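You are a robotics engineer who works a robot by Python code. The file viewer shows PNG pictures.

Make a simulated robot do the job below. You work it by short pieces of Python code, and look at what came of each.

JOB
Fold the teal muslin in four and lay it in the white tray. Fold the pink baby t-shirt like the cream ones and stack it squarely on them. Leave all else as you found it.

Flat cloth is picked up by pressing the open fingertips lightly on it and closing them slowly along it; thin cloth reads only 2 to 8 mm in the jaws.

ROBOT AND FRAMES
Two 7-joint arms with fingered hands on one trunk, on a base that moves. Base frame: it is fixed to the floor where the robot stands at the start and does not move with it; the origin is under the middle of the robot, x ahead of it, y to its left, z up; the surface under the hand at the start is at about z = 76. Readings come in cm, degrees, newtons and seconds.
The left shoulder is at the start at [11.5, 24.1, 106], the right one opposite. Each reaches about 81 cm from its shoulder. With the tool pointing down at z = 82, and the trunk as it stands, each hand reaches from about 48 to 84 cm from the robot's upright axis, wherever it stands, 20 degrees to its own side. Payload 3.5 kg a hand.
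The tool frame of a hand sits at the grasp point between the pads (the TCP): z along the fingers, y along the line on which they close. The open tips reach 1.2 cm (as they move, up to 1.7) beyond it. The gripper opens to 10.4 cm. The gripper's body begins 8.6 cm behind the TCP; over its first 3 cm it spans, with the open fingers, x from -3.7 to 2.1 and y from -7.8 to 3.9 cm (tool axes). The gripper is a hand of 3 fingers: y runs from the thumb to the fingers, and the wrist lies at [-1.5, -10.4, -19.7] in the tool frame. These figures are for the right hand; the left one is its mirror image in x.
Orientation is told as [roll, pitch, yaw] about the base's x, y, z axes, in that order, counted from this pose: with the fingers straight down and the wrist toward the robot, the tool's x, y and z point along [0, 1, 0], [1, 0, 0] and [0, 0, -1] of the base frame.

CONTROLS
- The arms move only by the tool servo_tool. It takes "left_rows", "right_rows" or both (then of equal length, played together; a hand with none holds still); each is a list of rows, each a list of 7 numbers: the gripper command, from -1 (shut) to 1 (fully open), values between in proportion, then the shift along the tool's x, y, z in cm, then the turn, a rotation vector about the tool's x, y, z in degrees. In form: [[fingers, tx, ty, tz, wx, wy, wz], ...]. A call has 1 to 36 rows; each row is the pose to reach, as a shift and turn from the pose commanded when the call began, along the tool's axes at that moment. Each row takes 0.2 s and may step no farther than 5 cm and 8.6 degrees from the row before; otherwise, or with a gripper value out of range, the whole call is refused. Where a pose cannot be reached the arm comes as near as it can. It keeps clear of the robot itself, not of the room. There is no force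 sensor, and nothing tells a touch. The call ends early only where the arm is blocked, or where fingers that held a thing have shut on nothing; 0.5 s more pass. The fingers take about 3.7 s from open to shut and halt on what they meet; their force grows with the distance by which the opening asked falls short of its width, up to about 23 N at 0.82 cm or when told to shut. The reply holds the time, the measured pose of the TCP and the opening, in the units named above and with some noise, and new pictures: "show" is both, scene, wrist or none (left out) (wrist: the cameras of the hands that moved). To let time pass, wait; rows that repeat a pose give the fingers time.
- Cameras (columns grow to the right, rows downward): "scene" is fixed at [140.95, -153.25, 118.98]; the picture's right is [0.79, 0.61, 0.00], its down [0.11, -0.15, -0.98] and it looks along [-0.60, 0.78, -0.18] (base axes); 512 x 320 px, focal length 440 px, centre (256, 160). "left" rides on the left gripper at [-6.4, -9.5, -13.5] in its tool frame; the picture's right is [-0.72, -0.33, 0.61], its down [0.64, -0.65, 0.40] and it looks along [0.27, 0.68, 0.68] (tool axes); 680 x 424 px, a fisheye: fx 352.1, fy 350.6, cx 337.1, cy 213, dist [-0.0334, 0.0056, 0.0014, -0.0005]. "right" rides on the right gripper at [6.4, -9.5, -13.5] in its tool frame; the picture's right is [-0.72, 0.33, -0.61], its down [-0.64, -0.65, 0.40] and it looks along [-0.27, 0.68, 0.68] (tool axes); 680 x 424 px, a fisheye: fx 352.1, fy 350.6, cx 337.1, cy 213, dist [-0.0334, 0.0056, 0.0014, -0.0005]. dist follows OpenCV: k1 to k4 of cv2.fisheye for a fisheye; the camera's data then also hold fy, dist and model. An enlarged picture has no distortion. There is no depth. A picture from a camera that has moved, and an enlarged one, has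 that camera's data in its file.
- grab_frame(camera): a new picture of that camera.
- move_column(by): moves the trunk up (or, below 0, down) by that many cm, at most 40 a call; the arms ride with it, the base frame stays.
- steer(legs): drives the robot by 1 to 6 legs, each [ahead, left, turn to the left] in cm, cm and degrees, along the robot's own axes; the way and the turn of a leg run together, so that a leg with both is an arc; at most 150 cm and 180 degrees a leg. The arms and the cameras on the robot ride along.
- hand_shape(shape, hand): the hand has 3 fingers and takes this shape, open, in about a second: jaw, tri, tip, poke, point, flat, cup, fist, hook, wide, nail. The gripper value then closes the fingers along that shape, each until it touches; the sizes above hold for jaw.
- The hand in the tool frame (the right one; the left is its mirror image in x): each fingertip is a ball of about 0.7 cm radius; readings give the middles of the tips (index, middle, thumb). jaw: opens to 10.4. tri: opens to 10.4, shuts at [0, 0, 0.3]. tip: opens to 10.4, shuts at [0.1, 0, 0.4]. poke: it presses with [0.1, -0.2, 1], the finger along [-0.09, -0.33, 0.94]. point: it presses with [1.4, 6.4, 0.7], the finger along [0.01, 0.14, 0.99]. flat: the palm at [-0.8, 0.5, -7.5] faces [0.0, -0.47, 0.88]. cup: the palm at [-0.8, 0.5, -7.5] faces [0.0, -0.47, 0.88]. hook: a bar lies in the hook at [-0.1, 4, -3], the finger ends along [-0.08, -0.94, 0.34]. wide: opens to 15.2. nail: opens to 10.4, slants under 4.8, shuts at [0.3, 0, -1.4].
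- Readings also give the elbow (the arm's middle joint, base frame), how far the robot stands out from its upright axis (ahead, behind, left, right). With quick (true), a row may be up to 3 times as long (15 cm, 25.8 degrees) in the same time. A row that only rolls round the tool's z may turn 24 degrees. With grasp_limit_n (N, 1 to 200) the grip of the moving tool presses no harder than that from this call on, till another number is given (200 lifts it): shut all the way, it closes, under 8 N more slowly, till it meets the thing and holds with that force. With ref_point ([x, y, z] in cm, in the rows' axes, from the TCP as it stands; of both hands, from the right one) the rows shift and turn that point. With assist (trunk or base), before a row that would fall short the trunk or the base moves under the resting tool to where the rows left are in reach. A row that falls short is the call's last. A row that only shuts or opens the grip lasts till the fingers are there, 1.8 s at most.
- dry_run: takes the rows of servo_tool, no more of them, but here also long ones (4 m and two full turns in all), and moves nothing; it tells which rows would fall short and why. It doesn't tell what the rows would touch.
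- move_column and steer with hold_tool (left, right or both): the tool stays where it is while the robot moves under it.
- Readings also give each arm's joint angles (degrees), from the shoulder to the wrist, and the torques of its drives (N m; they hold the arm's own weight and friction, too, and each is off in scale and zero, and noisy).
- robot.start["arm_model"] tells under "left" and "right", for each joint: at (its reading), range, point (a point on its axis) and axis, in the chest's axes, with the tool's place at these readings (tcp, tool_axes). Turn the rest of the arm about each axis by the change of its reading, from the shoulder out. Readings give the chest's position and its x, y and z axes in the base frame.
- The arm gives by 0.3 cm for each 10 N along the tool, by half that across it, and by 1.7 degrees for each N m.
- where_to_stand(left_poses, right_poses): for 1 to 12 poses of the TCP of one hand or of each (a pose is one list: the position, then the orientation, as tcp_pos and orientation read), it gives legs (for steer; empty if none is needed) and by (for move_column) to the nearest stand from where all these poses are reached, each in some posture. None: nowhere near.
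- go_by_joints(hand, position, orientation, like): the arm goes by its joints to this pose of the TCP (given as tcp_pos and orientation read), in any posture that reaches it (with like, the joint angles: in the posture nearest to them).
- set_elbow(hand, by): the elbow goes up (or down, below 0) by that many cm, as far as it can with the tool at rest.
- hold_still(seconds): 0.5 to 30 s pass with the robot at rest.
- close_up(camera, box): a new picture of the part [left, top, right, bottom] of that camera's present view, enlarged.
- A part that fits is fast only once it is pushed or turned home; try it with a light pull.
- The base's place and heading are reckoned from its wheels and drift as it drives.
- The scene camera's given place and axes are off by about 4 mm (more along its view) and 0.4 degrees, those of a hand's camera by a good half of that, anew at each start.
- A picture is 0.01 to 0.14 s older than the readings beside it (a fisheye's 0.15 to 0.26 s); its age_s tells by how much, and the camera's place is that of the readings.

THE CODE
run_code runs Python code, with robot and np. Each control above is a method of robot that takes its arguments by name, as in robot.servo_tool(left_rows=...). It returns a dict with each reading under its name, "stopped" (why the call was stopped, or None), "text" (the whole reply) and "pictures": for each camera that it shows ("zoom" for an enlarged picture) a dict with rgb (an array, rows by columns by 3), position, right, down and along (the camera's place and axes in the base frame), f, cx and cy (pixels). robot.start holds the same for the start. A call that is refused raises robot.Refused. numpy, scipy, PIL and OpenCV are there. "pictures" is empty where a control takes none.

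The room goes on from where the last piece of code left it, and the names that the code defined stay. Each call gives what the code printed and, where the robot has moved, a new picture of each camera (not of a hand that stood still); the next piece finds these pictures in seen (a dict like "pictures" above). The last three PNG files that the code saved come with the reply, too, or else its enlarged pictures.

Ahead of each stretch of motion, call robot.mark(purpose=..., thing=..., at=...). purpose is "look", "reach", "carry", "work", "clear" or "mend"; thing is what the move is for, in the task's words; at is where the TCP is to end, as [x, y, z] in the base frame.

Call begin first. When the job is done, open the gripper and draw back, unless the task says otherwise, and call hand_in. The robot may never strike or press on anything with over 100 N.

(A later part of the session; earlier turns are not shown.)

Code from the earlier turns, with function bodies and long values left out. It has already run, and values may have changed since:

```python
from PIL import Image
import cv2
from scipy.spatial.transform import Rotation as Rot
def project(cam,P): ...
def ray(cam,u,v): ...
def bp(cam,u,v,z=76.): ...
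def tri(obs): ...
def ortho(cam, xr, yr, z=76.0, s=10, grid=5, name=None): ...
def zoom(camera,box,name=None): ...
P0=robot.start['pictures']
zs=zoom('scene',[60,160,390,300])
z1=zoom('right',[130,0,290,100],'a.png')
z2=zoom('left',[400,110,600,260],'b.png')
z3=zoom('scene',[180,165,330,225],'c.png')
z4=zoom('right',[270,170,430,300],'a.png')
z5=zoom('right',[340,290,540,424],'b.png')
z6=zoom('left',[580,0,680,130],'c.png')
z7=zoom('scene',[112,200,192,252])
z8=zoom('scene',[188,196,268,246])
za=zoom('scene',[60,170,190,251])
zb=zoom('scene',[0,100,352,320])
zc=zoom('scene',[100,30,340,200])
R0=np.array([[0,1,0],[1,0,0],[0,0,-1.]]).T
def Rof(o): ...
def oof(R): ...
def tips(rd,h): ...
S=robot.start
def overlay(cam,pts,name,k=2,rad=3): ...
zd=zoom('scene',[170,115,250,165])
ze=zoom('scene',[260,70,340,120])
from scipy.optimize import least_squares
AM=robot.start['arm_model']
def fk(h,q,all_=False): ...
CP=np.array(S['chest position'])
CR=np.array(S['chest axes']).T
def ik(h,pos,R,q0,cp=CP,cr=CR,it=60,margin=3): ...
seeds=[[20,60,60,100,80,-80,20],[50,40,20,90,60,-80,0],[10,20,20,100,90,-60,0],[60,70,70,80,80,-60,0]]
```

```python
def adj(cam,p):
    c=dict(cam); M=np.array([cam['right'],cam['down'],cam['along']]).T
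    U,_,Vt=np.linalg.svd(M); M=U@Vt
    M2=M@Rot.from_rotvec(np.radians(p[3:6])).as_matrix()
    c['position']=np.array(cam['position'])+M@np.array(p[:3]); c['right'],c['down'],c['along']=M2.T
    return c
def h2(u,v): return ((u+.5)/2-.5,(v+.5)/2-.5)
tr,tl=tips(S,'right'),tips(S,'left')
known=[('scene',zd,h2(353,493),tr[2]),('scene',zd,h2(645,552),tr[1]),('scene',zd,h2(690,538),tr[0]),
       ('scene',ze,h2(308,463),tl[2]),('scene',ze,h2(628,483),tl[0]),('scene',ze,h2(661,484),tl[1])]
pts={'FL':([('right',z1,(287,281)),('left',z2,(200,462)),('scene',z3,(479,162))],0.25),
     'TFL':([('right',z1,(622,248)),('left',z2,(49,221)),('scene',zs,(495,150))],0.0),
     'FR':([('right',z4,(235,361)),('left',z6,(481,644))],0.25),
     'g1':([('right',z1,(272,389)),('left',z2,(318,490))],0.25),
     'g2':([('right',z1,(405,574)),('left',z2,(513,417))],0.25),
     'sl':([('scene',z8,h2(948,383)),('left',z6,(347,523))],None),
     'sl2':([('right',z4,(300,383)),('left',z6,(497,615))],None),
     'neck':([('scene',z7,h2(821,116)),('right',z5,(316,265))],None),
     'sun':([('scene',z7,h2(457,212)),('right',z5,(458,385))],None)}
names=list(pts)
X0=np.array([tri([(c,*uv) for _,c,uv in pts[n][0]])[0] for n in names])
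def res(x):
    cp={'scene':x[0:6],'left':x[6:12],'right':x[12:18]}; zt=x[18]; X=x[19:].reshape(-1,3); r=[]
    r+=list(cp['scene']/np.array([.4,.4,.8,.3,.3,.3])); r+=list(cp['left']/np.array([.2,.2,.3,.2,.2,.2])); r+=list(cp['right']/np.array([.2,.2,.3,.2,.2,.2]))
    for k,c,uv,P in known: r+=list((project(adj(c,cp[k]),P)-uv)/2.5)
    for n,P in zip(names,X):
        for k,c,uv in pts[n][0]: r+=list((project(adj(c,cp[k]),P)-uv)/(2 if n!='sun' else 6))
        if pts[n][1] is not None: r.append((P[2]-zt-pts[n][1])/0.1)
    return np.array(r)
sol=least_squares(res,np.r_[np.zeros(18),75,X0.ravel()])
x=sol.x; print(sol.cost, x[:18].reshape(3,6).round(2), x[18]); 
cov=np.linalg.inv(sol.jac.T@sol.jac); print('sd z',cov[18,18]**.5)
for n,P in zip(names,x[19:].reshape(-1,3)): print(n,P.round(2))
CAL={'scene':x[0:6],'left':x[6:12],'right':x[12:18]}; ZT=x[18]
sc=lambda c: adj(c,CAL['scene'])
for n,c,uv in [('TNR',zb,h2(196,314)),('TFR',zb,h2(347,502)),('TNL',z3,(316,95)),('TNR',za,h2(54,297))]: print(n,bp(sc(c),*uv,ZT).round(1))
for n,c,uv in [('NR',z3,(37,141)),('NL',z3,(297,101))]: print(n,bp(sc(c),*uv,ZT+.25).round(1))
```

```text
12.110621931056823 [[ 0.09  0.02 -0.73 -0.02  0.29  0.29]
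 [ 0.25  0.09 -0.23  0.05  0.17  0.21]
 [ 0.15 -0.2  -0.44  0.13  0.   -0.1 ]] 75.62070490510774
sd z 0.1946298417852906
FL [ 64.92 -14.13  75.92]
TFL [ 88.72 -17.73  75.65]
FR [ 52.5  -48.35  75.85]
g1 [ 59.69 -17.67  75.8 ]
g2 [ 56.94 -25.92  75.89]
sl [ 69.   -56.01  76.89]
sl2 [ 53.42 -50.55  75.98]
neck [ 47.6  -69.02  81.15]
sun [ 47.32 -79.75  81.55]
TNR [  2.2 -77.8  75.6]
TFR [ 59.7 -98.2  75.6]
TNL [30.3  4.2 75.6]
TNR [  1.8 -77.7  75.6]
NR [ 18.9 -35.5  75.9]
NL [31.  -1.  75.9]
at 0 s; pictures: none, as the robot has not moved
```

```python
TH=-19.8
Rt=Rot.from_euler('z',TH,degrees=True).as_matrix()
def B(u,v,z): return Rt@np.array([u,v,z],float)     # table frame -> base frame
def T(p): return Rt.T@np.array(p,float)
def RT(yaw=0,pitch=0,roll=0):
    # yaw in table frame; pitch>0: fingers point toward tool +y (away from wrist); roll about horizontal closing axis
    return Rt@Rot.from_euler('z',yaw,degrees=True).as_matrix()@Rot.from_euler('y',-pitch,degrees=True).as_matrix()@Rot.from_euler('x',roll,degrees=True).as_matrix()@R0
print(RT(0,30))
for n,uv,z in [('bottomFR',h2(296,459),ZT),('bottomNR',h2(162,320),ZT)]: print(n,T(bp(sc(za),*uv,z)).round(1))
for zt in (80.5,81,81.5):
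    print(zt,[T(bp(sc(za),*h2(*uv),zt)).round(1)[:2] for uv in [(150,213),(288,357),(888,252),(690,135)]])
def chest(dz,pitch):
    return np.array([36*np.sin(np.radians(pitch)),0,106.5+dz]), Rot.from_euler('y',pitch,degrees=True).as_matrix()
for dz,pit in [(0,15.5),(8,15.5),(8,0),(8,8),(15,15.5),(15,0),(22,0)]:
    cp,cr=chest(dz,pit)
    for yaw,pitch,yy in [(0,0,-16),(0,30,-16),(20,0,-16),(20,30,-16),(90,0,-5),(-45,0,-20)]:
        ok=[]
        for xx in range(20,90,2):
            for q0 in seeds[:2]:
                q,e=ik('right',[xx,yy,77],Rt.T@RT(yaw,pitch),q0,cp,cr,it=30)
                if e<.1: ok.append(xx);break
        print(dz,pit,(yaw,pitch,yy),(min(ok),max(ok),len(ok)) if ok else None)
def pose(p,R): return list(np.round(p,2))+list(np.round(oof(R),2))
r=robot.where_to_stand(left_poses=[pose(B(63.5,6.5,77),RT()),pose(B(48,6.5,92),RT(0,15)),pose(B(31,7,77.5),RT(0,30))],
  right_poses=[pose(B(63.5,-25.5,77),RT()),pose(B(48,-25.5,92),RT(0,15)),pose(B(31,-25,77.5),RT(0,30))]); print(r['text'])
```

```text
[[ 0.33873792  0.81482665  0.47044038]
 [ 0.94088077 -0.29335564 -0.16936896]
 [ 0.          0.5        -0.8660254 ]]
bottomFR [ 55.6 -68.9  75.6]
bottomNR [ 34.2 -69.3  75.6]
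80.5 [array([ 34.8, -69.6]), array([ 58.5, -69.5]), array([ 57.7, -45.9]), array([ 34.4, -46. ])]
81 [array([ 36.8, -69.9]), array([ 60.2, -69.9]), array([ 59.3, -46.6]), array([ 36.4, -46.7])]
81.5 [array([ 38.7, -70.3]), array([ 61.8, -70.2]), array([ 61. , -47.3]), array([ 38.3, -47.3])]
0 15.5 (0, 0, -16) (46, 78, 17)
0 15.5 (0, 30, -16) (48, 84, 19)
0 15.5 (20, 0, -16) (44, 78, 18)
0 15.5 (20, 30, -16) (48, 84, 19)
0 15.5 (90, 0, -5) (32, 66, 18)
0 15.5 (-45, 0, -20) (42, 76, 18)
8 15.5 (0, 0, -16) (40, 76, 19)
8 15.5 (0, 30, -16) (26, 82, 29)
8 15.5 (20, 0, -16) (40, 76, 19)
8 15.5 (20, 30, -16) (22, 80, 30)
8 15.5 (90, 0, -5) (26, 64, 20)
8 15.5 (-45, 0, -20) (36, 74, 20)
8 0 (0, 0, -16) (30, 66, 19)
8 0 (0, 30, -16) (20, 72, 27)
8 0 (20, 0, -16) (30, 66, 19)
8 0 (20, 30, -16) (20, 70, 26)
8 0 (90, 0, -5) (20, 54, 18)
8 0 (-45, 0, -20) (26, 64, 20)
8 8 (0, 0, -16) (34, 72, 20)
8 8 (0, 30, -16) (22, 78, 29)
8 8 (20, 0, -16) (34, 70, 19)
8 8 (20, 30, -16) (22, 76, 28)
8 8 (90, 0, -5) (22, 60, 20)
8 8 (-45, 0, -20) (30, 70, 21)
15 15.5 (0, 0, -16) (20, 74, 28)
15 15.5 (0, 30, -16) (20, 78, 30)
15 15.5 (20, 0, -16) (26, 72, 24)
15 15.5 (20, 30, -16) (20, 76, 29)
15 15.5 (90, 0, -5) (20, 62, 22)
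15 15.5 (-45, 0, -20) (20, 72, 27)
15 0 (0, 0, -16) (20, 64, 23)
15 0 (0, 30, -16) (20, 68, 25)
15 0 (20, 0, -16) (20, 64, 23)
15 0 (20, 30, -16) (20, 66, 24)
15 0 (90, 0, -5) (20, 52, 17)
15 0 (-45, 0, -20) (20, 62, 22)
22 0 (0, 0, -16) (20, 60, 21)
22 0 (0, 30, -16) (20, 62, 22)
22 0 (20, 0, -16) (20, 60, 21)
22 0 (20, 30, -16) (20, 62, 22)
22 0 (90, 0, -5) (20, 48, 15)
22 0 (-45, 0, -20) (20, 58, 20)
legs: [[7.5, -7.5, 0.0], [0.0, 0.0, -15.0]]
by: 20.0
at 0 s; pictures: scene
```

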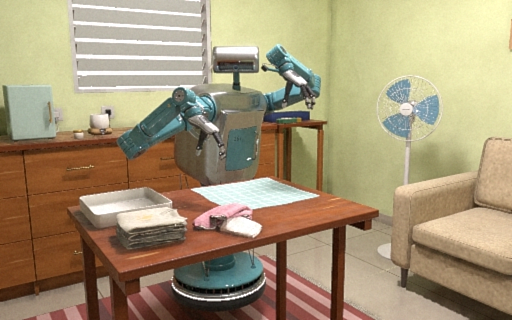

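```python
from scipy.interpolate import CubicSpline, PchipInterpolator
from scipy.spatial.transform import Slerp
CMD={}; LAST=[S]
def G(o): return float(np.clip(o/10.4*2-1,-1,1))
def sync(r,hands=('left','right')):
    for h in hands:
        g=CMD[h][2] if h in CMD else 1.0
        CMD[h]=(np.array(r[h+'_tcp_pos'],float),Rof(r[h+'_orientation']),g)
    LAST[0]=r
sync(S)
def rows_of(h,seq):
    p0,Rc,_=CMD[h]
    return [[float(g)]+[float(a) for a in Rc.T@(np.array(p)-p0)]+[float(a) for a in np.degrees(Rot.from_matrix(Rc.T@R).as_rotvec())] for p,R,g in seq]
def rep(r,hands=('left','right')):
    print('t',r.get('clock'),'stopped',r['stopped'],'chest',r.get('chest position'))
    for h in hands:
        if h+'_tcp_pos' not in r: continue
        p=np.array(r[h+'_tcp_pos']); R=Rof(r[h+'_orientation'])
        print(h,'T',T(p).round(2),'err',T(p-CMD[h][0]).round(2),'rot',oof(Rt.T@R).round(1),'rerr',np.degrees(Rot.from_matrix(CMD[h][1].T@R).magnitude()).round(1),'open',r[h+'_opening'],'tips',r[h+'_fingertips'],'\n   q',r[h+'_joint angles'],'tq',r[h+'_joint torques'],'elb',T(r[h+'_elbow']).round(0))
def play(left=None,right=None,show='none',quiet=False,**kw):
    seqs={h:s for h,s in (('left',left),('right',right)) if s}
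    n=max(len(s) for s in seqs.values())
    seqs={h:list(s)+[s[-1]]*(n-len(s)) for h,s in seqs.items()}
    k=int(np.ceil(n/36)); cuts=np.linspace(0,n,k+1).round().astype(int)
    for a,b in zip(cuts[:-1],cuts[1:]):
        args={h+'_rows':rows_of(h,s[a:b]) for h,s in seqs.items()}
        if b==n and show!='none': args['show']=show
        r=robot.servo_tool(**args,**kw)
        for h,s in seqs.items(): CMD[h]=(np.array(s[b-1][0],float),s[b-1][1],s[b-1][2])
        LAST[0]=r
        if r['stopped']:
            print('STOPPED',r['text']); rep(r,seqs); sync(r,seqs); return r
    if not quiet: rep(r,seqs)
    return r
def dry(left=None,right=None,step=1):
    args={}
    seqs={h:s for h,s in (('left',left),('right',right)) if s}
    n=max(len(s) for s in seqs.values())
    idx=sorted(set(np.linspace(0,n-1,min(n,36)).round().astype(int)))
    for h,s in seqs.items():
        s=list(s)+[s[-1]]*(n-len(s)); args[h+'_rows']=rows_of(h,[s[i] for i in idx])
    r=robot.dry_run(**args); print(r['text']); return r
def path(start,wps,n=None,v=3.5,w=7.0,ease=0.25,knots=None):
    P=[start]+list(wps)
    ps=np.array([p[0] for p in P],float); Rs=Rot.from_matrix(np.array([p[1] for p in P])); gs=np.array([p[2] for p in P],float)
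    d=np.maximum(np.linalg.norm(np.diff(ps,axis=0),axis=1)/v,np.degrees((Rs[:-1].inv()*Rs[1:]).magnitude())/w)+1e-3
    if knots is not None: d=np.array(knots,float)
    t=np.r_[0,np.cumsum(d)]
    if n is None: n=max(2,int(np.ceil(t[-1]/(1-ease)*(1.15 if len(P)>2 else 1))))
    s=np.arange(1,n+1)/n
    if ease>0:
        e=ease; vm=1/(1-e)
        s=np.where(s<e,vm*s*s/(2*e),np.where(s>1-e,1-vm*(1-s)**2/(2*e),vm*(s-e/2)))
    tt=np.clip(s*t[-1],0,t[-1])
    f=PchipInterpolator(t,ps) if len(P)>2 else (lambda x: ps[0]+np.outer(x/t[-1],ps[1]-ps[0]))
    return list(zip(f(tt),Slerp(t,Rs)(tt).as_matrix(),np.interp(tt,t,gs)))
def both(wl,wr,n=None,**kw):
    if n is None: n=max(len(path(CMD['left'],wl,**kw)),len(path(CMD['right'],wr,**kw)))
    return dict(left=path(CMD['left'],wl,n=n,**kw),right=path(CMD['right'],wr,n=n,**kw))
def legs_to(u,v,yaw=0):
    x0,y0,h0=LAST[0]['robot x, y, heading']; tgt=B(u,v,0)[:2]; dh=TH+yaw-h0
    d=tgt-np.array([x0,y0]); a=np.radians(h0+dh/2)
    loc=np.array([[np.cos(a),np.sin(a)],[-np.sin(a),np.cos(a)]])@d
    k=1 if abs(dh)<1e-3 else (np.radians(dh)/2)/np.sin(np.radians(dh)/2)
    return [[float(loc[0]*k),float(loc[1]*k),float(dh)]]
robot.mark(purpose='reach',thing='teal muslin',at=list(B(63,-25,77)))
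r=robot.move_column(by=10); sync(r); print(r['text'])
```

```text
clock: 1.9
left_tcp_pos: [49.79, -6.93, 117.99]
left_orientation: [0.1, 0.2, 0.2]
left_opening: 10.38
left_shape: jaw
left_fingertips: [[-0.59, 5.79, 0.31], [1.1, 5.93, 0.44], [-0.02, -5.94, 0.17]]
left_joint angles: [109.5, -6.6, -58.5, 79.5, 54.2, -115.2, 70.4]
left_joint torques: [13.53, 0.92, 4.82, 2.22, -0.57, -0.04, -0.14]
left_elbow: [36.7, 18.2, 123.0]
right_tcp_pos: [36.18, -42.59, 102.47]
right_orientation: [0.0, 0.2, 0.0]
right_opening: 10.38
right_shape: jaw
right_fingertips: [[0.58, 5.83, 0.34], [-1.09, 5.89, 0.43], [0.03, -5.93, 0.19]]
right_joint angles: [-4.7, 60.6, 49.4, 135.1, 73.5, -99.1, 21.0]
right_joint torques: [4.05, 9.67, 4.63, 0.14, -0.04, 0.54, 0.25]
right_elbow: [6.5, -51.4, 103.3]
trunk travel left (down, up): [-25.9, 49.5]
robot x, y, heading: [-0.15, -0.37, 0.1]
stands out: [57.0, 24.0, 30.0, 58.0]
chest position: [5.86, -0.01, 116.6]
chest axes: [[0.9868, 0.0, -0.162], [0.0, 1.0, 0.0001], [0.162, -0.0001, 0.9868]]
at 2 s; pictures: scene, right, left
```

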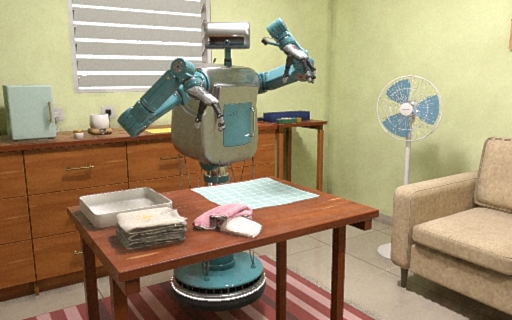

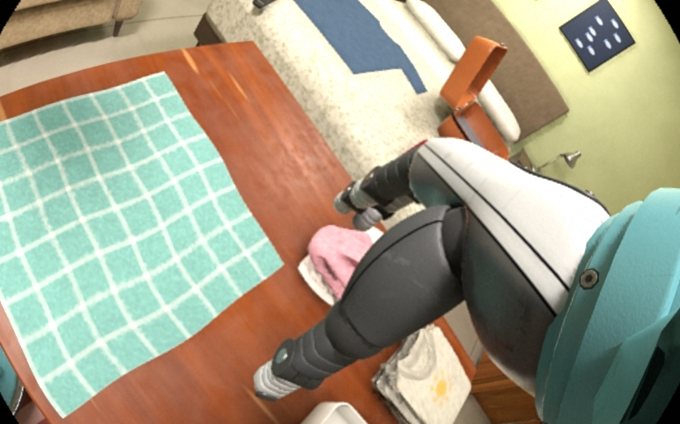

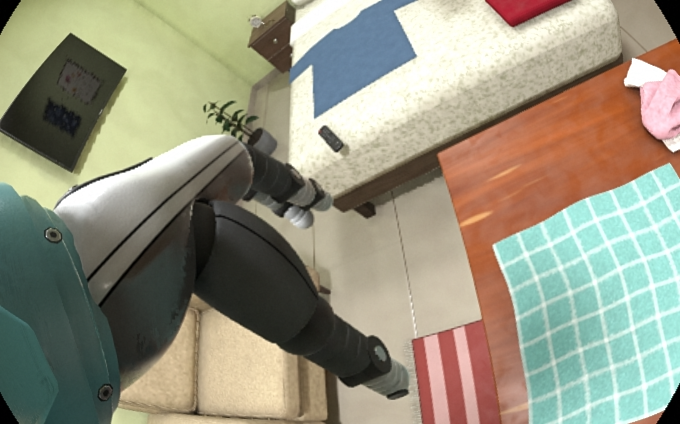

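```python
P1=dict(seen)
y1=zoom('right',[290,300,490,424],'a.png')
y2=zoom('right',[270,200,400,320],'b.png')
y3=zoom('left',[600,40,680,180],'c.png')
cp,cr=np.array(r['chest position']),np.array(r['chest axes']).T
for yaw,pitch,yy in [(0,0,-16),(0,30,-16),(0,40,-16),(20,0,-16),(20,30,-16),(90,0,-5),(-45,0,-20)]:
    ok=[]
    for xx in range(20,90,2):
        for q0 in seeds[:2]:
            q,e=ik('right',[xx,yy,77],Rt.T@RT(yaw,pitch),q0,cp,cr,it=30)
            if e<.1: ok.append(xx);break
    print((yaw,pitch,yy),(min(ok),max(ok),len(ok)) if ok else None)
cR=adj(P1['right'],CAL['right'])
print([T(bp(cR,*uv,ZT+.25)).round(1) for uv in [(165,71),(284,267),(63,417)]])
```

```text
(0, 0, -16) (34, 72, 20)
(0, 30, -16) (22, 76, 28)
(0, 40, -16) (22, 76, 28)
(20, 0, -16) (34, 72, 20)
(20, 30, -16) (20, 76, 29)
(90, 0, -5) (20, 60, 21)
(-45, 0, -20) (28, 70, 22)
[array([66.3,  8.8, 75.9]), array([ 65.6, -28. ,  75.9]), array([ 30. , -26.8,  75.9])]
at 2 s; pictures: a.png, b.png, c.png
```

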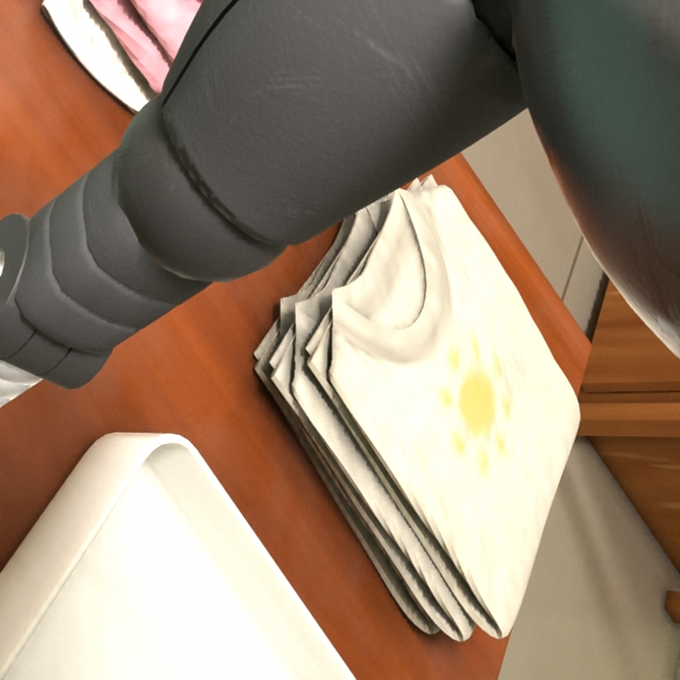

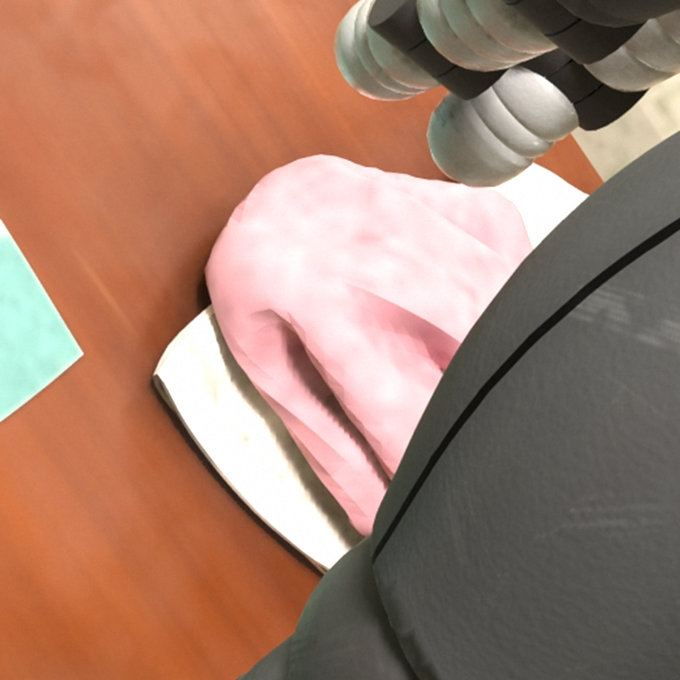

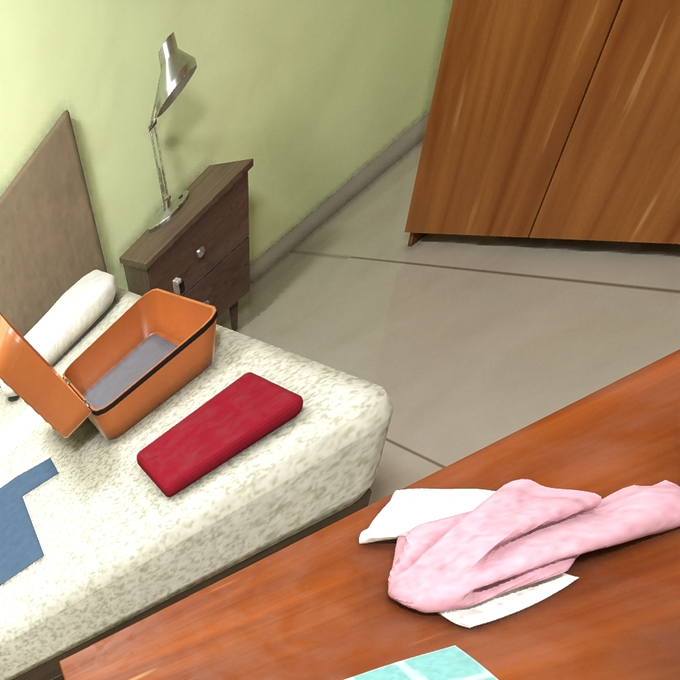

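```python
lg=legs_to(-4,-9.3); print(lg)
r=robot.steer(legs=lg); sync(r); rep(r); print(r['robot x, y, heading'], T(r['robot x, y, heading'][:2]+[0]))
```

```text
[[-5.489829459929461, -8.119506554397029, -19.900000000000002]]
t 3.6 stopped None chest [-1.38, -9.23, 116.61]
left T [ 45.7  -15.92 118.11] err [0. 0. 0.] rot [0.1 0.1 0.4] rerr 0.0 open 10.38 tips [[-0.59, 5.79, 0.31], [1.1, 5.93, 0.44], [-0.02, -5.94, 0.17]] 
   q [109.6, -6.6, -58.4, 79.6, 54.2, -115.3, 70.5] tq [12.58, 1.39, 5.09, 2.32, -0.67, 0.09, -0.07] elb [ 33.   9. 123.]
right T [ 32.31 -51.58 102.57] err [0. 0. 0.] rot [0.  0.1 0.2] rerr 0.0 open 10.38 tips [[0.58, 5.83, 0.34], [-1.09, 5.89, 0.43], [0.03, -5.93, 0.19]] 
   q [-4.6, 60.7, 49.5, 135.1, 73.6, -99.1, 21.1] tq [3.69, 9.43, 4.31, -0.09, -0.09, 0.61, 0.21] elb [  3. -61. 103.]
[-6.55, -7.46, -19.5] [-3.63578415 -9.23770391  0.        ]
at 4 s; pictures: scene, right, left
```

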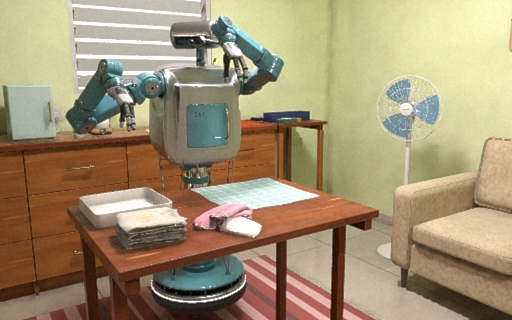

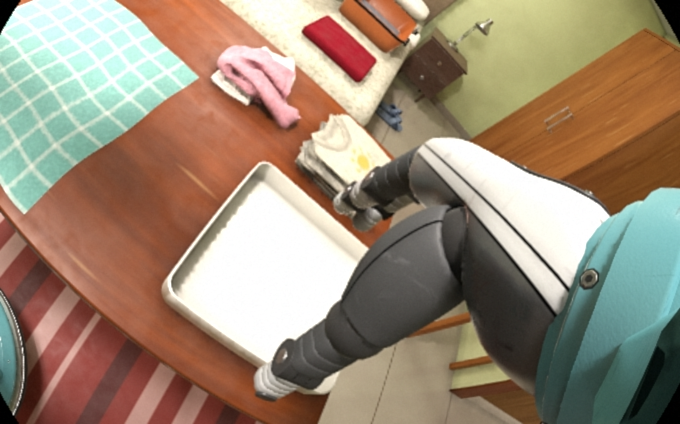

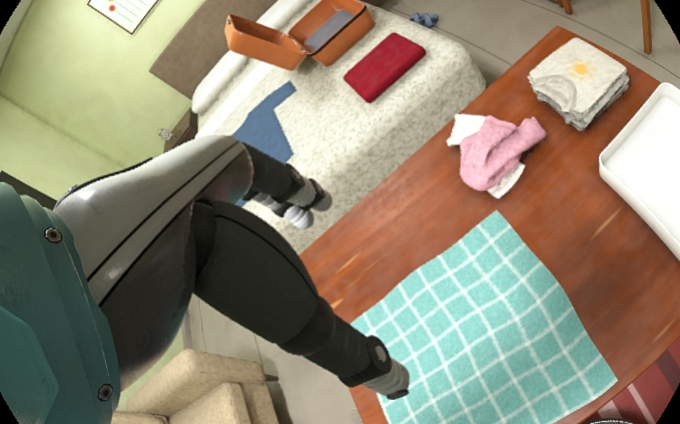

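```python
P2=dict(seen)
def orthoT(cam,ur,vr,z=None,s=10,grid=5,name=None):
    c=dict(cam)
    for k in ('position','right','down','along'): c[k]=T(cam[k])
    return ortho(c,ur,vr,ZT+.25 if z is None else z,s,grid,name)
def cal(k,c): return adj(c,CAL[k])
a=orthoT(cal('left',P2['left']),(25,92),(-75,15),s=10,name='a.png')
b=orthoT(cal('right',P2['right']),(25,92),(-75,15),s=10,name='b.png')
w1=zoom('left',[440,100,560,210]); w2=zoom('right',[200,30,310,140]); w3=zoom('left',[520,30,640,140]); w4=zoom('right',[285,100,400,215])
Image.fromarray(np.vstack([np.hstack([w1['rgb'],w2['rgb']]),np.hstack([w3['rgb'],w4['rgb']])])).save('c.png')
```

```text
at 4 s; pictures: a.png, b.png, c.png
```

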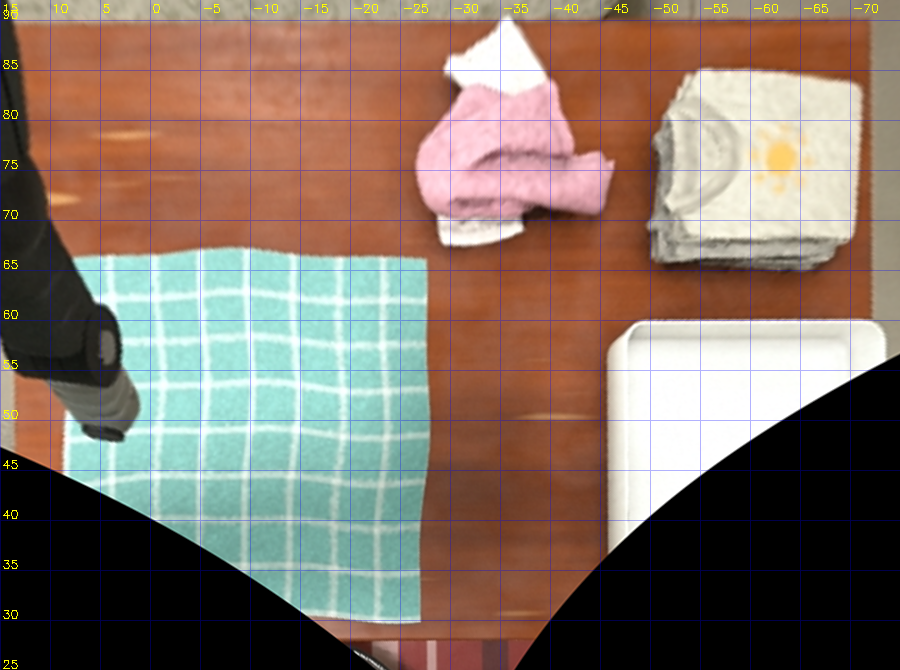

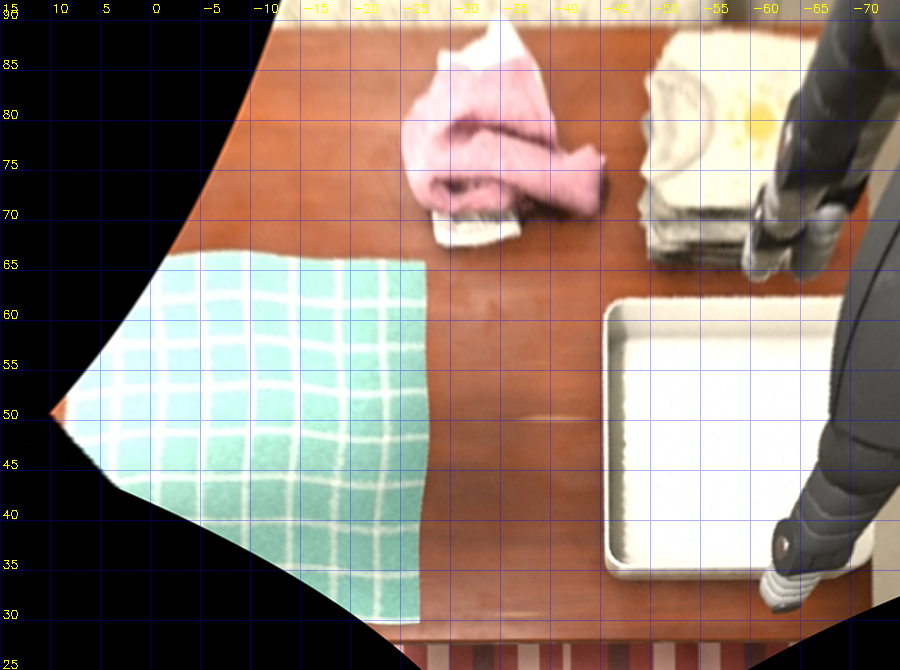

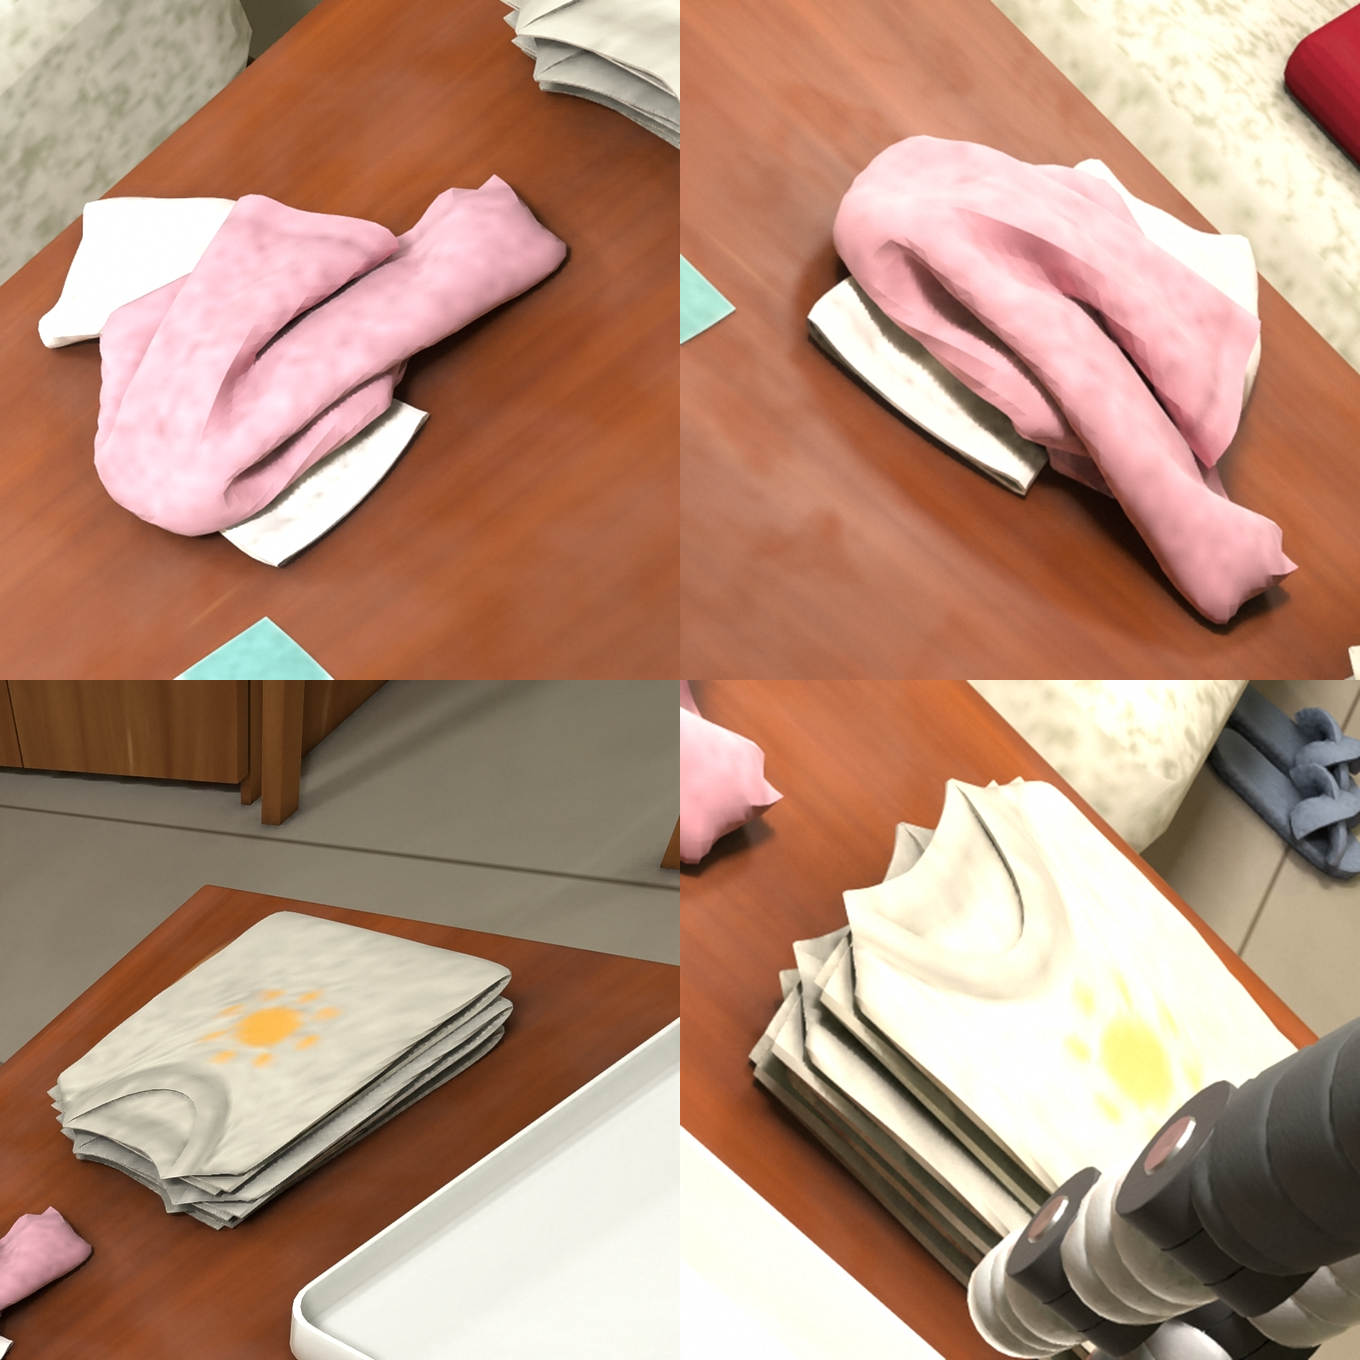

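```python
wl=[(B(63.3,7.0,82),RT(0),G(3.2))]; wr=[(B(63.3,-25.8,82),RT(0),G(3.2))]
m=both(wl,wr); print(len(m['left']))
def foldarc(p0,p1,h,n,R0_,R1_,g,ease=0.2):
    s=np.arange(1,n+1)/n; e=ease; vm=1/(1-e)
    s=np.where(s<e,vm*s*s/(2*e),np.where(s>1-e,1-vm*(1-s)**2/(2*e),vm*(s-e/2)))
    a=s*np.pi; k=(1-np.cos(a))/2; k=0.6*k+0.4*s
    Rs=Slerp([0,1],Rot.from_matrix([R0_,R1_]))(k).as_matrix()
    return [(np.array(p0)+(np.array(p1)-p0)*kk+np.array([0,0,h*np.sin(aa)]),R,g) for kk,aa,R in zip(k,a,Rs)]
fl=foldarc(B(63.3,7,77),B(34,7.6,78.5),9,14,RT(0),RT(0,35),-1); fr=foldarc(B(63.3,-25.8,77),B(34,-25.2,78.5),9,14,RT(0),RT(0,35),-1)
_=dry(left=m['left']+[(B(63.3,7,77),RT(0),-1)]+fl+[(B(29,7.6,82),RT(0,35),-1)],right=m['right']+[(B(63.3,-25.8,77),RT(0),-1)]+fr+[(B(29,-25.2,82),RT(0,35),-1)])
```

```text
18
every row is in reach
left fingertips at the last pose, as now bent (base frame): [[34.3, -4.9, 85.1], [35.0, -3.3, 85.1], [25.4, -1.1, 78.5]]
right fingertips at the last pose, as now bent (base frame): [[23.6, -34.6, 85.1], [23.2, -36.3, 85.0], [14.3, -31.9, 78.4]]
at 4 s; pictures: scene
```

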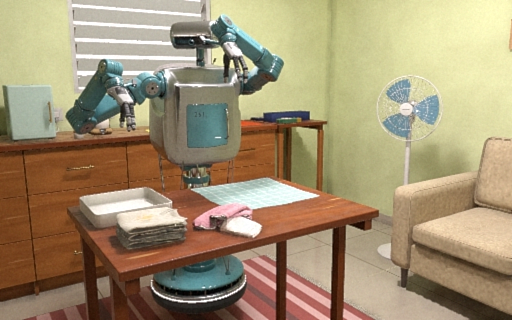

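```python
robot.mark(purpose='reach',thing='far corners of the teal muslin',at=list(B(63.3,-25.8,77)))
r=play(**m)
```

```text
t 8.1 stopped None chest [-1.37, -9.24, 116.61]
left T [63.29  6.94 81.96] err [-0.01 -0.06 -0.04] rot [-0.1  0.  -0.2] rerr 0.2 open 3.1 tips [[-0.57, 2.24, 0.42], [1.1, 2.31, 0.37], [-0.03, -2.4, 0.31]] 
   q [82.2, 24.6, -89.1, 66.6, 47.5, -53.4, 55.8] tq [15.28, 0.69, 4.84, 3.19, -0.52, 0.14, -0.12] elb [ 31.  25. 108.]
right T [ 63.28 -25.82  81.98] err [-0.02 -0.02 -0.02] rot [-0.1  0.1  0.3] rerr 0.3 open 3.29 tips [[0.6, 2.26, 0.41], [-1.13, 2.44, 0.45], [0.0, -2.3, 0.27]] 
   q [60.4, 17.2, -45.0, 67.5, 24.0, -67.6, 33.4] tq [14.9, 0.45, 4.1, 3.4, -0.14, 0.46, 0.21] elb [ 28. -40.  99.]
at 8 s; pictures: scene, right, left
```

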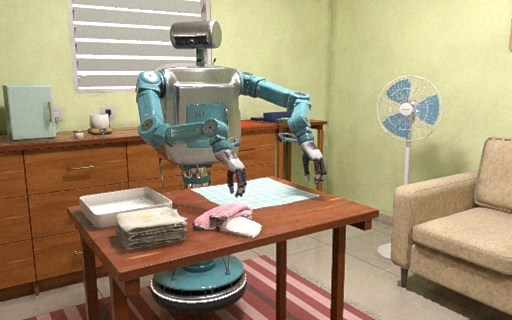

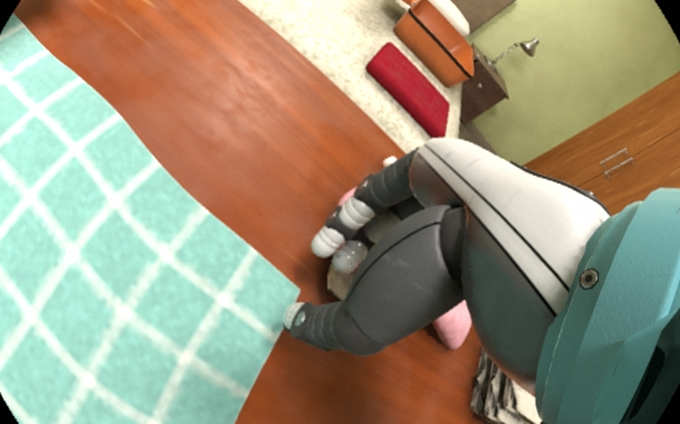

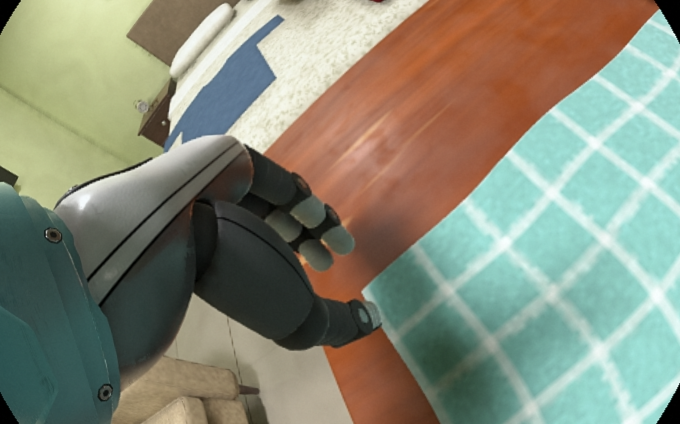

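```python
P3=dict(seen); S3=r
v1=zoom('right',[240,190,400,350]); v2=zoom('left',[274,190,434,350])
im=np.hstack([v1['rgb'],v2['rgb']]).copy()
for k,(c,h) in enumerate([(v1,'right'),(v2,'left')]):
    cc=cal(h,c)
    for P in tips(S3,h):
        p=project(cc,P); rad=0.7*cc['f']/((P-cc['position'])@cc['along'])
        cv2.circle(im,(int(p[0])+680*k,int(p[1])),int(rad),(255,0,0),1)
Image.fromarray(im).save('a.png')
def matchviews(c1,c2,cands,z,half=3.5,s=12,srch=1.5):
    out=[]
    for (u,v) in cands:
        A=orthoT(c1,(u-half,u+half),(v-half,v+half),z,s,0); Bm=orthoT(c2,(u-half-srch,u+half+srch),(v-half-srch,v+half+srch),z,s,0)
        if (A.sum(2)==0).any() or (Bm.sum(2)==0).any(): continue
        f=lambda I:(lambda g:cv2.GaussianBlur(g,(0,0),1.5)-cv2.GaussianBlur(g,(0,0),10))(I[...,0].astype(np.float32)*0.7+I[...,1]*0.3).astype(np.float32)
        R_=cv2.matchTemplate(f(Bm),f(A),cv2.TM_CCOEFF_NORMED); _,mx,_,(cx,cy)=cv2.minMaxLoc(R_)
        if mx<0.8 or not(0<cx<R_.shape[1]-1 and 0<cy<R_.shape[0]-1): continue
        dx=cx+0.5*(R_[cy,cx-1]-R_[cy,cx+1])/(R_[cy,cx-1]-2*mx+R_[cy,cx+1]); dy=cy+0.5*(R_[cy-1,cx]-R_[cy+1,cx])/(R_[cy-1,cx]-2*mx+R_[cy+1,cx])
        out.append(((u,v),(u-(dy/s-srch),v-(dx/s-srch)),mx))
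    return out
views={'L2':('left',P2['left']),'R2':('right',P2['right']),'L3':('left',P3['left']),'R3':('right',P3['right'])}
cands=[(u,v) for u in np.arange(36,63,4.4) for v in np.arange(-23,5,4.5)]
OBS=[]
for a,b in [('L2','R2'),('L2','L3'),('L2','R3'),('R2','R3'),('R2','L3'),('L3','R3')]:
    c1,c2=cal(*views[a]),cal(*views[b]); mm=matchviews(c1,c2,cands,75.85,half=2.8)
    if mm: print(a,b,len(mm),np.mean([np.subtract(q,p) for p,q,_ in mm],0).round(2))
    for p,q,_ in mm: OBS.append((views[a],project(c1,B(*p,75.85)),views[b],project(c2,B(*q,75.85))))
```

```text
L2 R2 26 [-0.2   0.03]
L2 L3 3 [-0.2   0.11]
L2 R3 4 [-0.29  0.21]
R2 R3 4 [-0.04  0.15]
R2 L3 1 [0.07 0.12]
at 8 s; pictures: a.png
```

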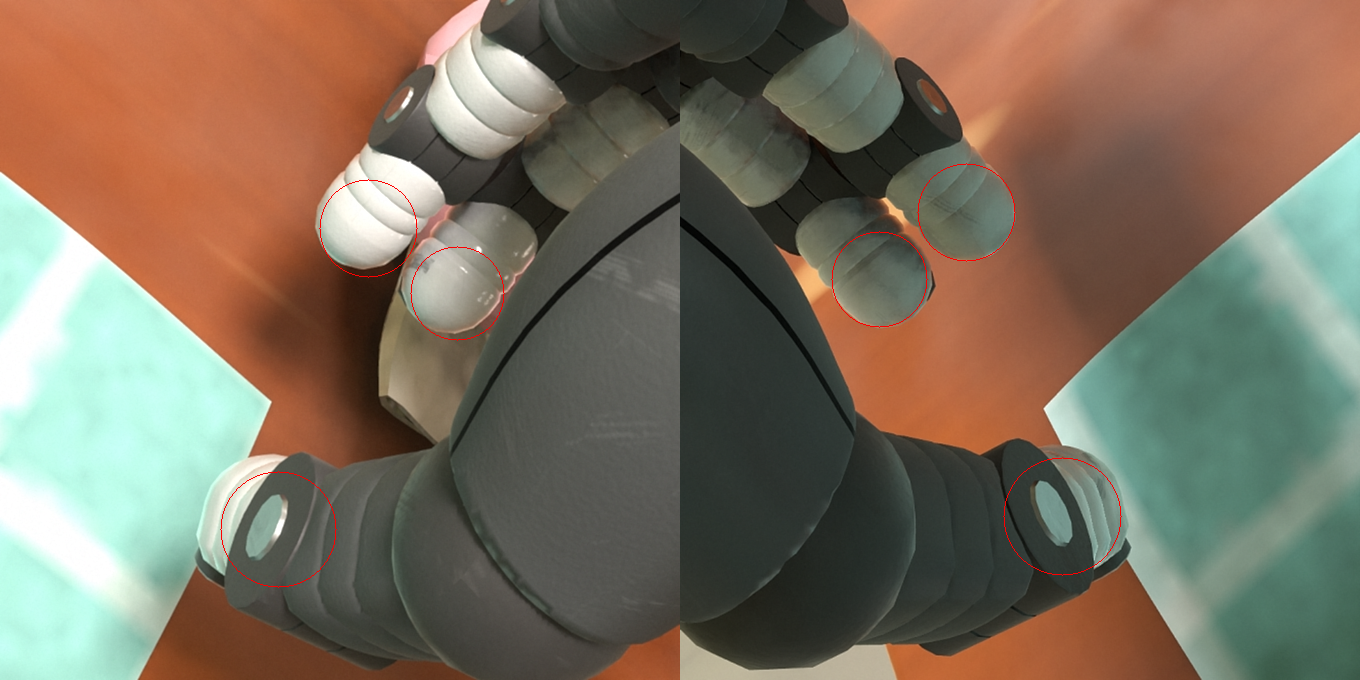

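```python
views.update({'L0':('left',P0['left']),'R0':('right',P0['right']),'L1':('left',P1['left']),'R1':('right',P1['right'])})
import itertools
OBS=[]
cands=[(u,v) for u in np.arange(35,65,4.4) for v in np.arange(-23,6,4.5)]
for a,b in itertools.combinations(views,2):
    c1,c2=cal(*views[a]),cal(*views[b]); mm=matchviews(c1,c2,cands,75.85,half=2.6,srch=1.0)
    if len(mm)>8: mm=mm[::int(np.ceil(len(mm)/8))]
    for p,q,_ in mm: OBS.append((a,project(c1,B(*p,75.85)),b,project(c2,B(*q,75.85))))
print(len(OBS))
def res2(x):
    cp={'left':x[0:6],'right':x[6:12]}; z=x[12]; r=[]
    r+=list(x[:12]/np.array([.2,.2,.3,.2,.2,.2]*2)); r+=list(x[13:16]/np.array([.3,.3,.3]))
    cs={k:adj(c,cp[h]) for k,(h,c) in views.items()}
    Rz=Rot.from_euler('z',x[15],degrees=True).as_matrix()
    def w(k,uv):
        P=bp(cs[k],*uv,z)
        return Rz@P+np.r_[x[13:15],0] if k[1] in '01' else P
    for a,p,b,q in OBS: r+=list((w(a,p)-w(b,q))[:2]/0.1)
    for c,h,k,uv in [(v1,'right',0,(364,220)),(v1,'right',1,(457,287)),(v2,'left',0,(285,212)),(v2,'left',1,(202,279))]:
        r+=list((project(adj(c,cp[h]),tips(S3,h)[k])-uv)/6)
    return np.array(r)
sol=least_squares(res2,np.r_[CAL['left'],CAL['right'],75.85,0,0,0],loss='soft_l1'); x=sol.x
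print(sol.cost,x.round(2),np.sqrt(np.diag(np.linalg.inv(sol.jac.T@sol.jac))).round(2))
CAL['left'],CAL['right']=x[:6],x[6:12]; ZM=x[12]
print('FR',T(bp(cal('right',v1),272,402,ZM)),'FL',T(bp(cal('left',v2),364,408,ZM)))
print('NR',T(bp(cal('left',P2['left']),617,381,ZM)),T(bp(cal('right',P2['right']),24,213,ZM)))
print('NL',T(bp(sc(z3),297,101,ZM)),'NR',T(bp(sc(z3),37,141,ZM)))
```

```text
175
40.720794234859426 [ 2.600e-01  5.000e-02 -4.000e-02 -2.100e-01  2.700e-01  3.300e-01
  3.200e-01 -1.900e-01 -2.700e-01 -5.000e-02 -3.700e-01 -2.000e-02
  7.559e+01  1.000e-02  4.000e-02  1.500e-01] [0.07 0.05 0.13 0.03 0.05 0.07 0.06 0.06 0.13 0.06 0.05 0.05 0.12 0.05
 0.06 0.07]
FR [ 65.95342288 -27.55090782  75.59041456] FL [65.93570312  9.17725514 75.59041456]
NR [ 29.61776268 -26.75443175  75.59041456] [ 29.8282143  -26.72646413  75.59041456]
NL [28.48417305 10.23175797 75.59041456] NR [ 28.8013983  -26.59108408  75.59041456]
at 8 s; pictures: none, as the robot has not moved
```

```python
m=both([(B(63.1,7.4,76.45),RT(0),G(3.2))],[(B(63.05,-25.85,76.45),RT(0),G(3.2))],n=6,ease=0.4)
r=play(**m)
v1=zoom('right',[240,190,400,350]); v2=zoom('left',[274,190,434,350])
Image.fromarray(np.hstack([v1['rgb'],v2['rgb']])).save('a.png')
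```

```text
t 9.7 stopped None chest [-1.57, -9.19, 116.64]
left T [63.2   7.28 77.18] err [ 0.1  -0.12  0.73] rot [-0.2 -0.4 -0.2] rerr 0.5 open 3.22 tips [[-0.57, 2.24, 0.42], [1.1, 2.31, 0.37], [-0.03, -2.4, 0.31]] 
   q [77.0, 22.0, -89.0, 59.7, 44.3, -47.3, 55.5] tq [7.75, 0.43, 0.49, 2.19, 0.19, -0.77, -0.19] elb [ 31.  24. 105.]
right T [ 63.1  -25.82  77.09] err [0.05 0.03 0.64] rot [ 0.  -0.2 -0.1] rerr 0.2 open 3.38 tips [[0.6, 2.26, 0.41], [-1.13, 2.44, 0.45], [-0.06, -2.47, 0.24]] 
   q [57.4, 15.0, -45.6, 60.6, 21.2, -59.6, 33.7] tq [9.32, 0.46, 1.99, 1.38, 0.3, -0.23, 0.2] elb [ 27. -39.  98.]
at 10 s; pictures: scene, right, left, a.png
```

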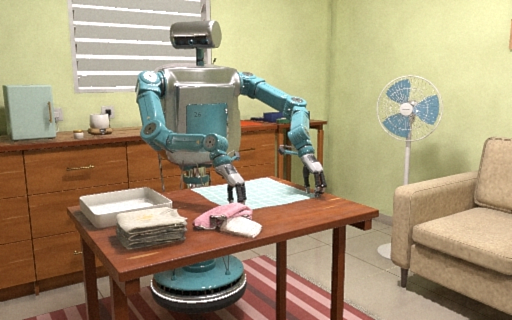

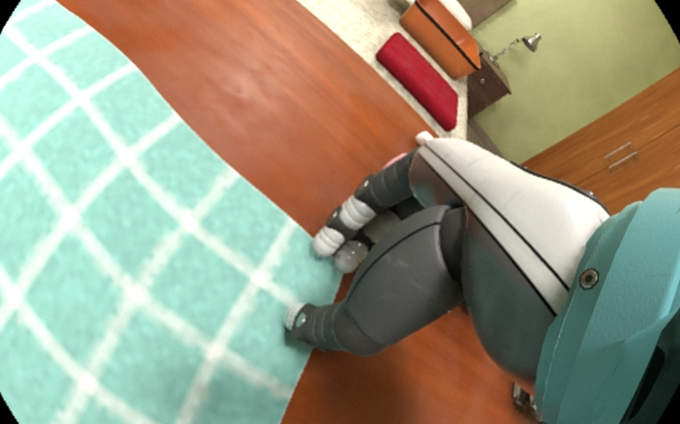

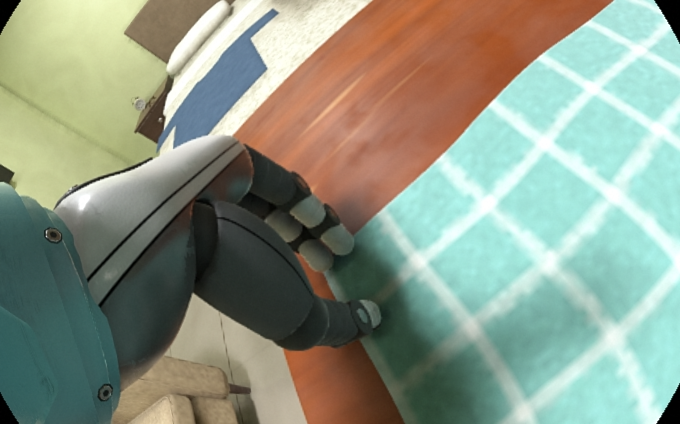

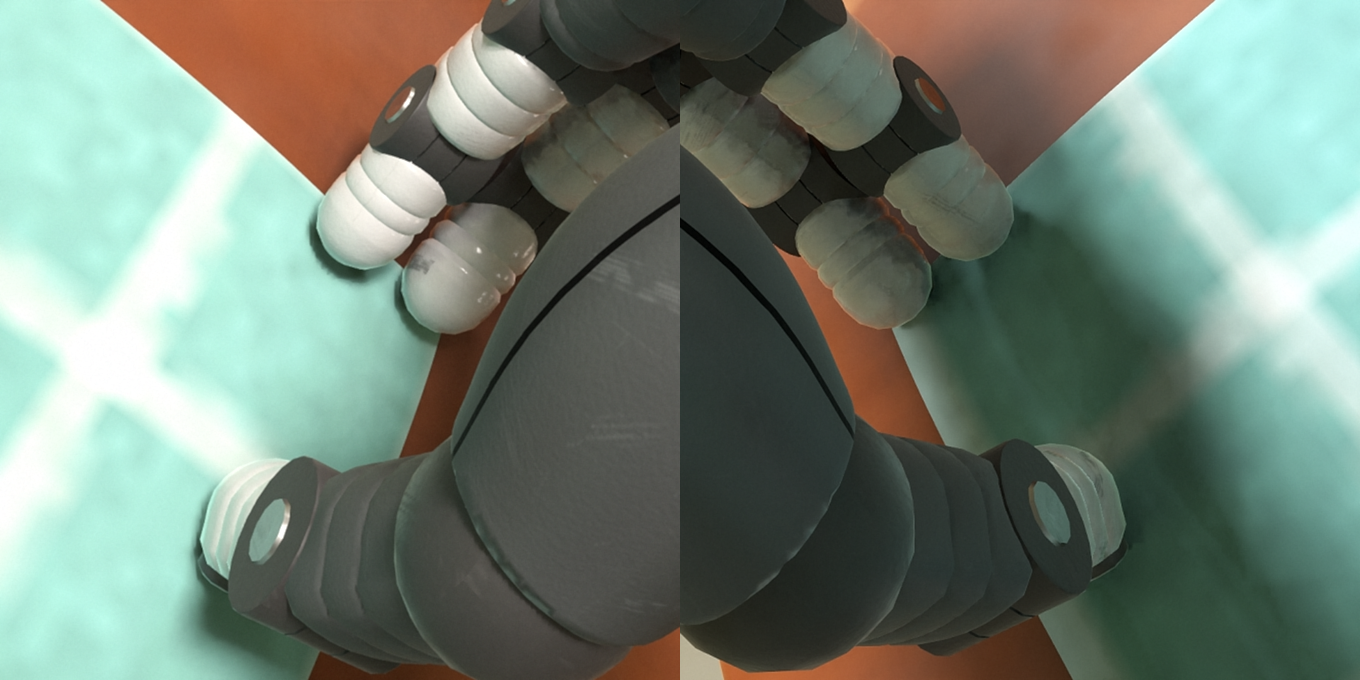

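```python
ZC=77.15
def pinch(h,z,o0,step=0.4,hold=2):
    p,R,_=CMD[h]; p=np.array([p[0],p[1],z]); n=int(np.ceil(o0/step))
    return [(p,R,G(o)) for o in np.linspace(o0,0,n+1)[1:]]+[(p,R,-1.)]*hold
def wz(name='a.png',box=(230,170,420,360)):
    a=zoom('right',list(box)); b=zoom('left',[674-box[2],box[1],674-box[0],box[3]])
    Image.fromarray(np.hstack([a['rgb'],b['rgb']])).save(name); return a,b
robot.mark(purpose='work',thing='teal muslin: pinch the far corners',at=list(B(63.05,-25.85,77.1)))
r=play(left=pinch('left',76.85,3.2),right=pinch('right',76.85,3.2))
_=wz()
```

```text
t 12.6 stopped None chest [-1.46, -9.22, 116.62]
left T [63.1   7.27 77.12] err [-0.   -0.13  0.27] rot [-0.1 -0.2 -0.3] rerr 0.4 open 0.0 tips [[-0.75, 0.33, 0.3], [1.16, 0.52, 0.23], [0.09, 0.0, 0.06]] 
   q [77.1, 22.2, -89.0, 60.3, 44.1, -47.7, 55.7] tq [12.19, 1.62, 3.02, 2.49, -0.18, -0.28, -0.15] elb [ 31.  24. 105.]
right T [ 63.04 -25.81  77.08] err [-0.01  0.04  0.23] rot [ 0.  -0.1 -0.2] rerr 0.2 open 0.22 tips [[0.79, 0.29, 0.13], [-1.1, 0.59, 0.15], [0.01, -0.07, -0.01]] 
   q [57.3, 15.2, -45.6, 61.2, 21.2, -60.1, 33.9] tq [12.32, 0.93, 2.82, 2.01, -0.07, 0.14, 0.13] elb [ 27. -39.  98.]
at 13 s; pictures: scene, right, left, a.png
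```

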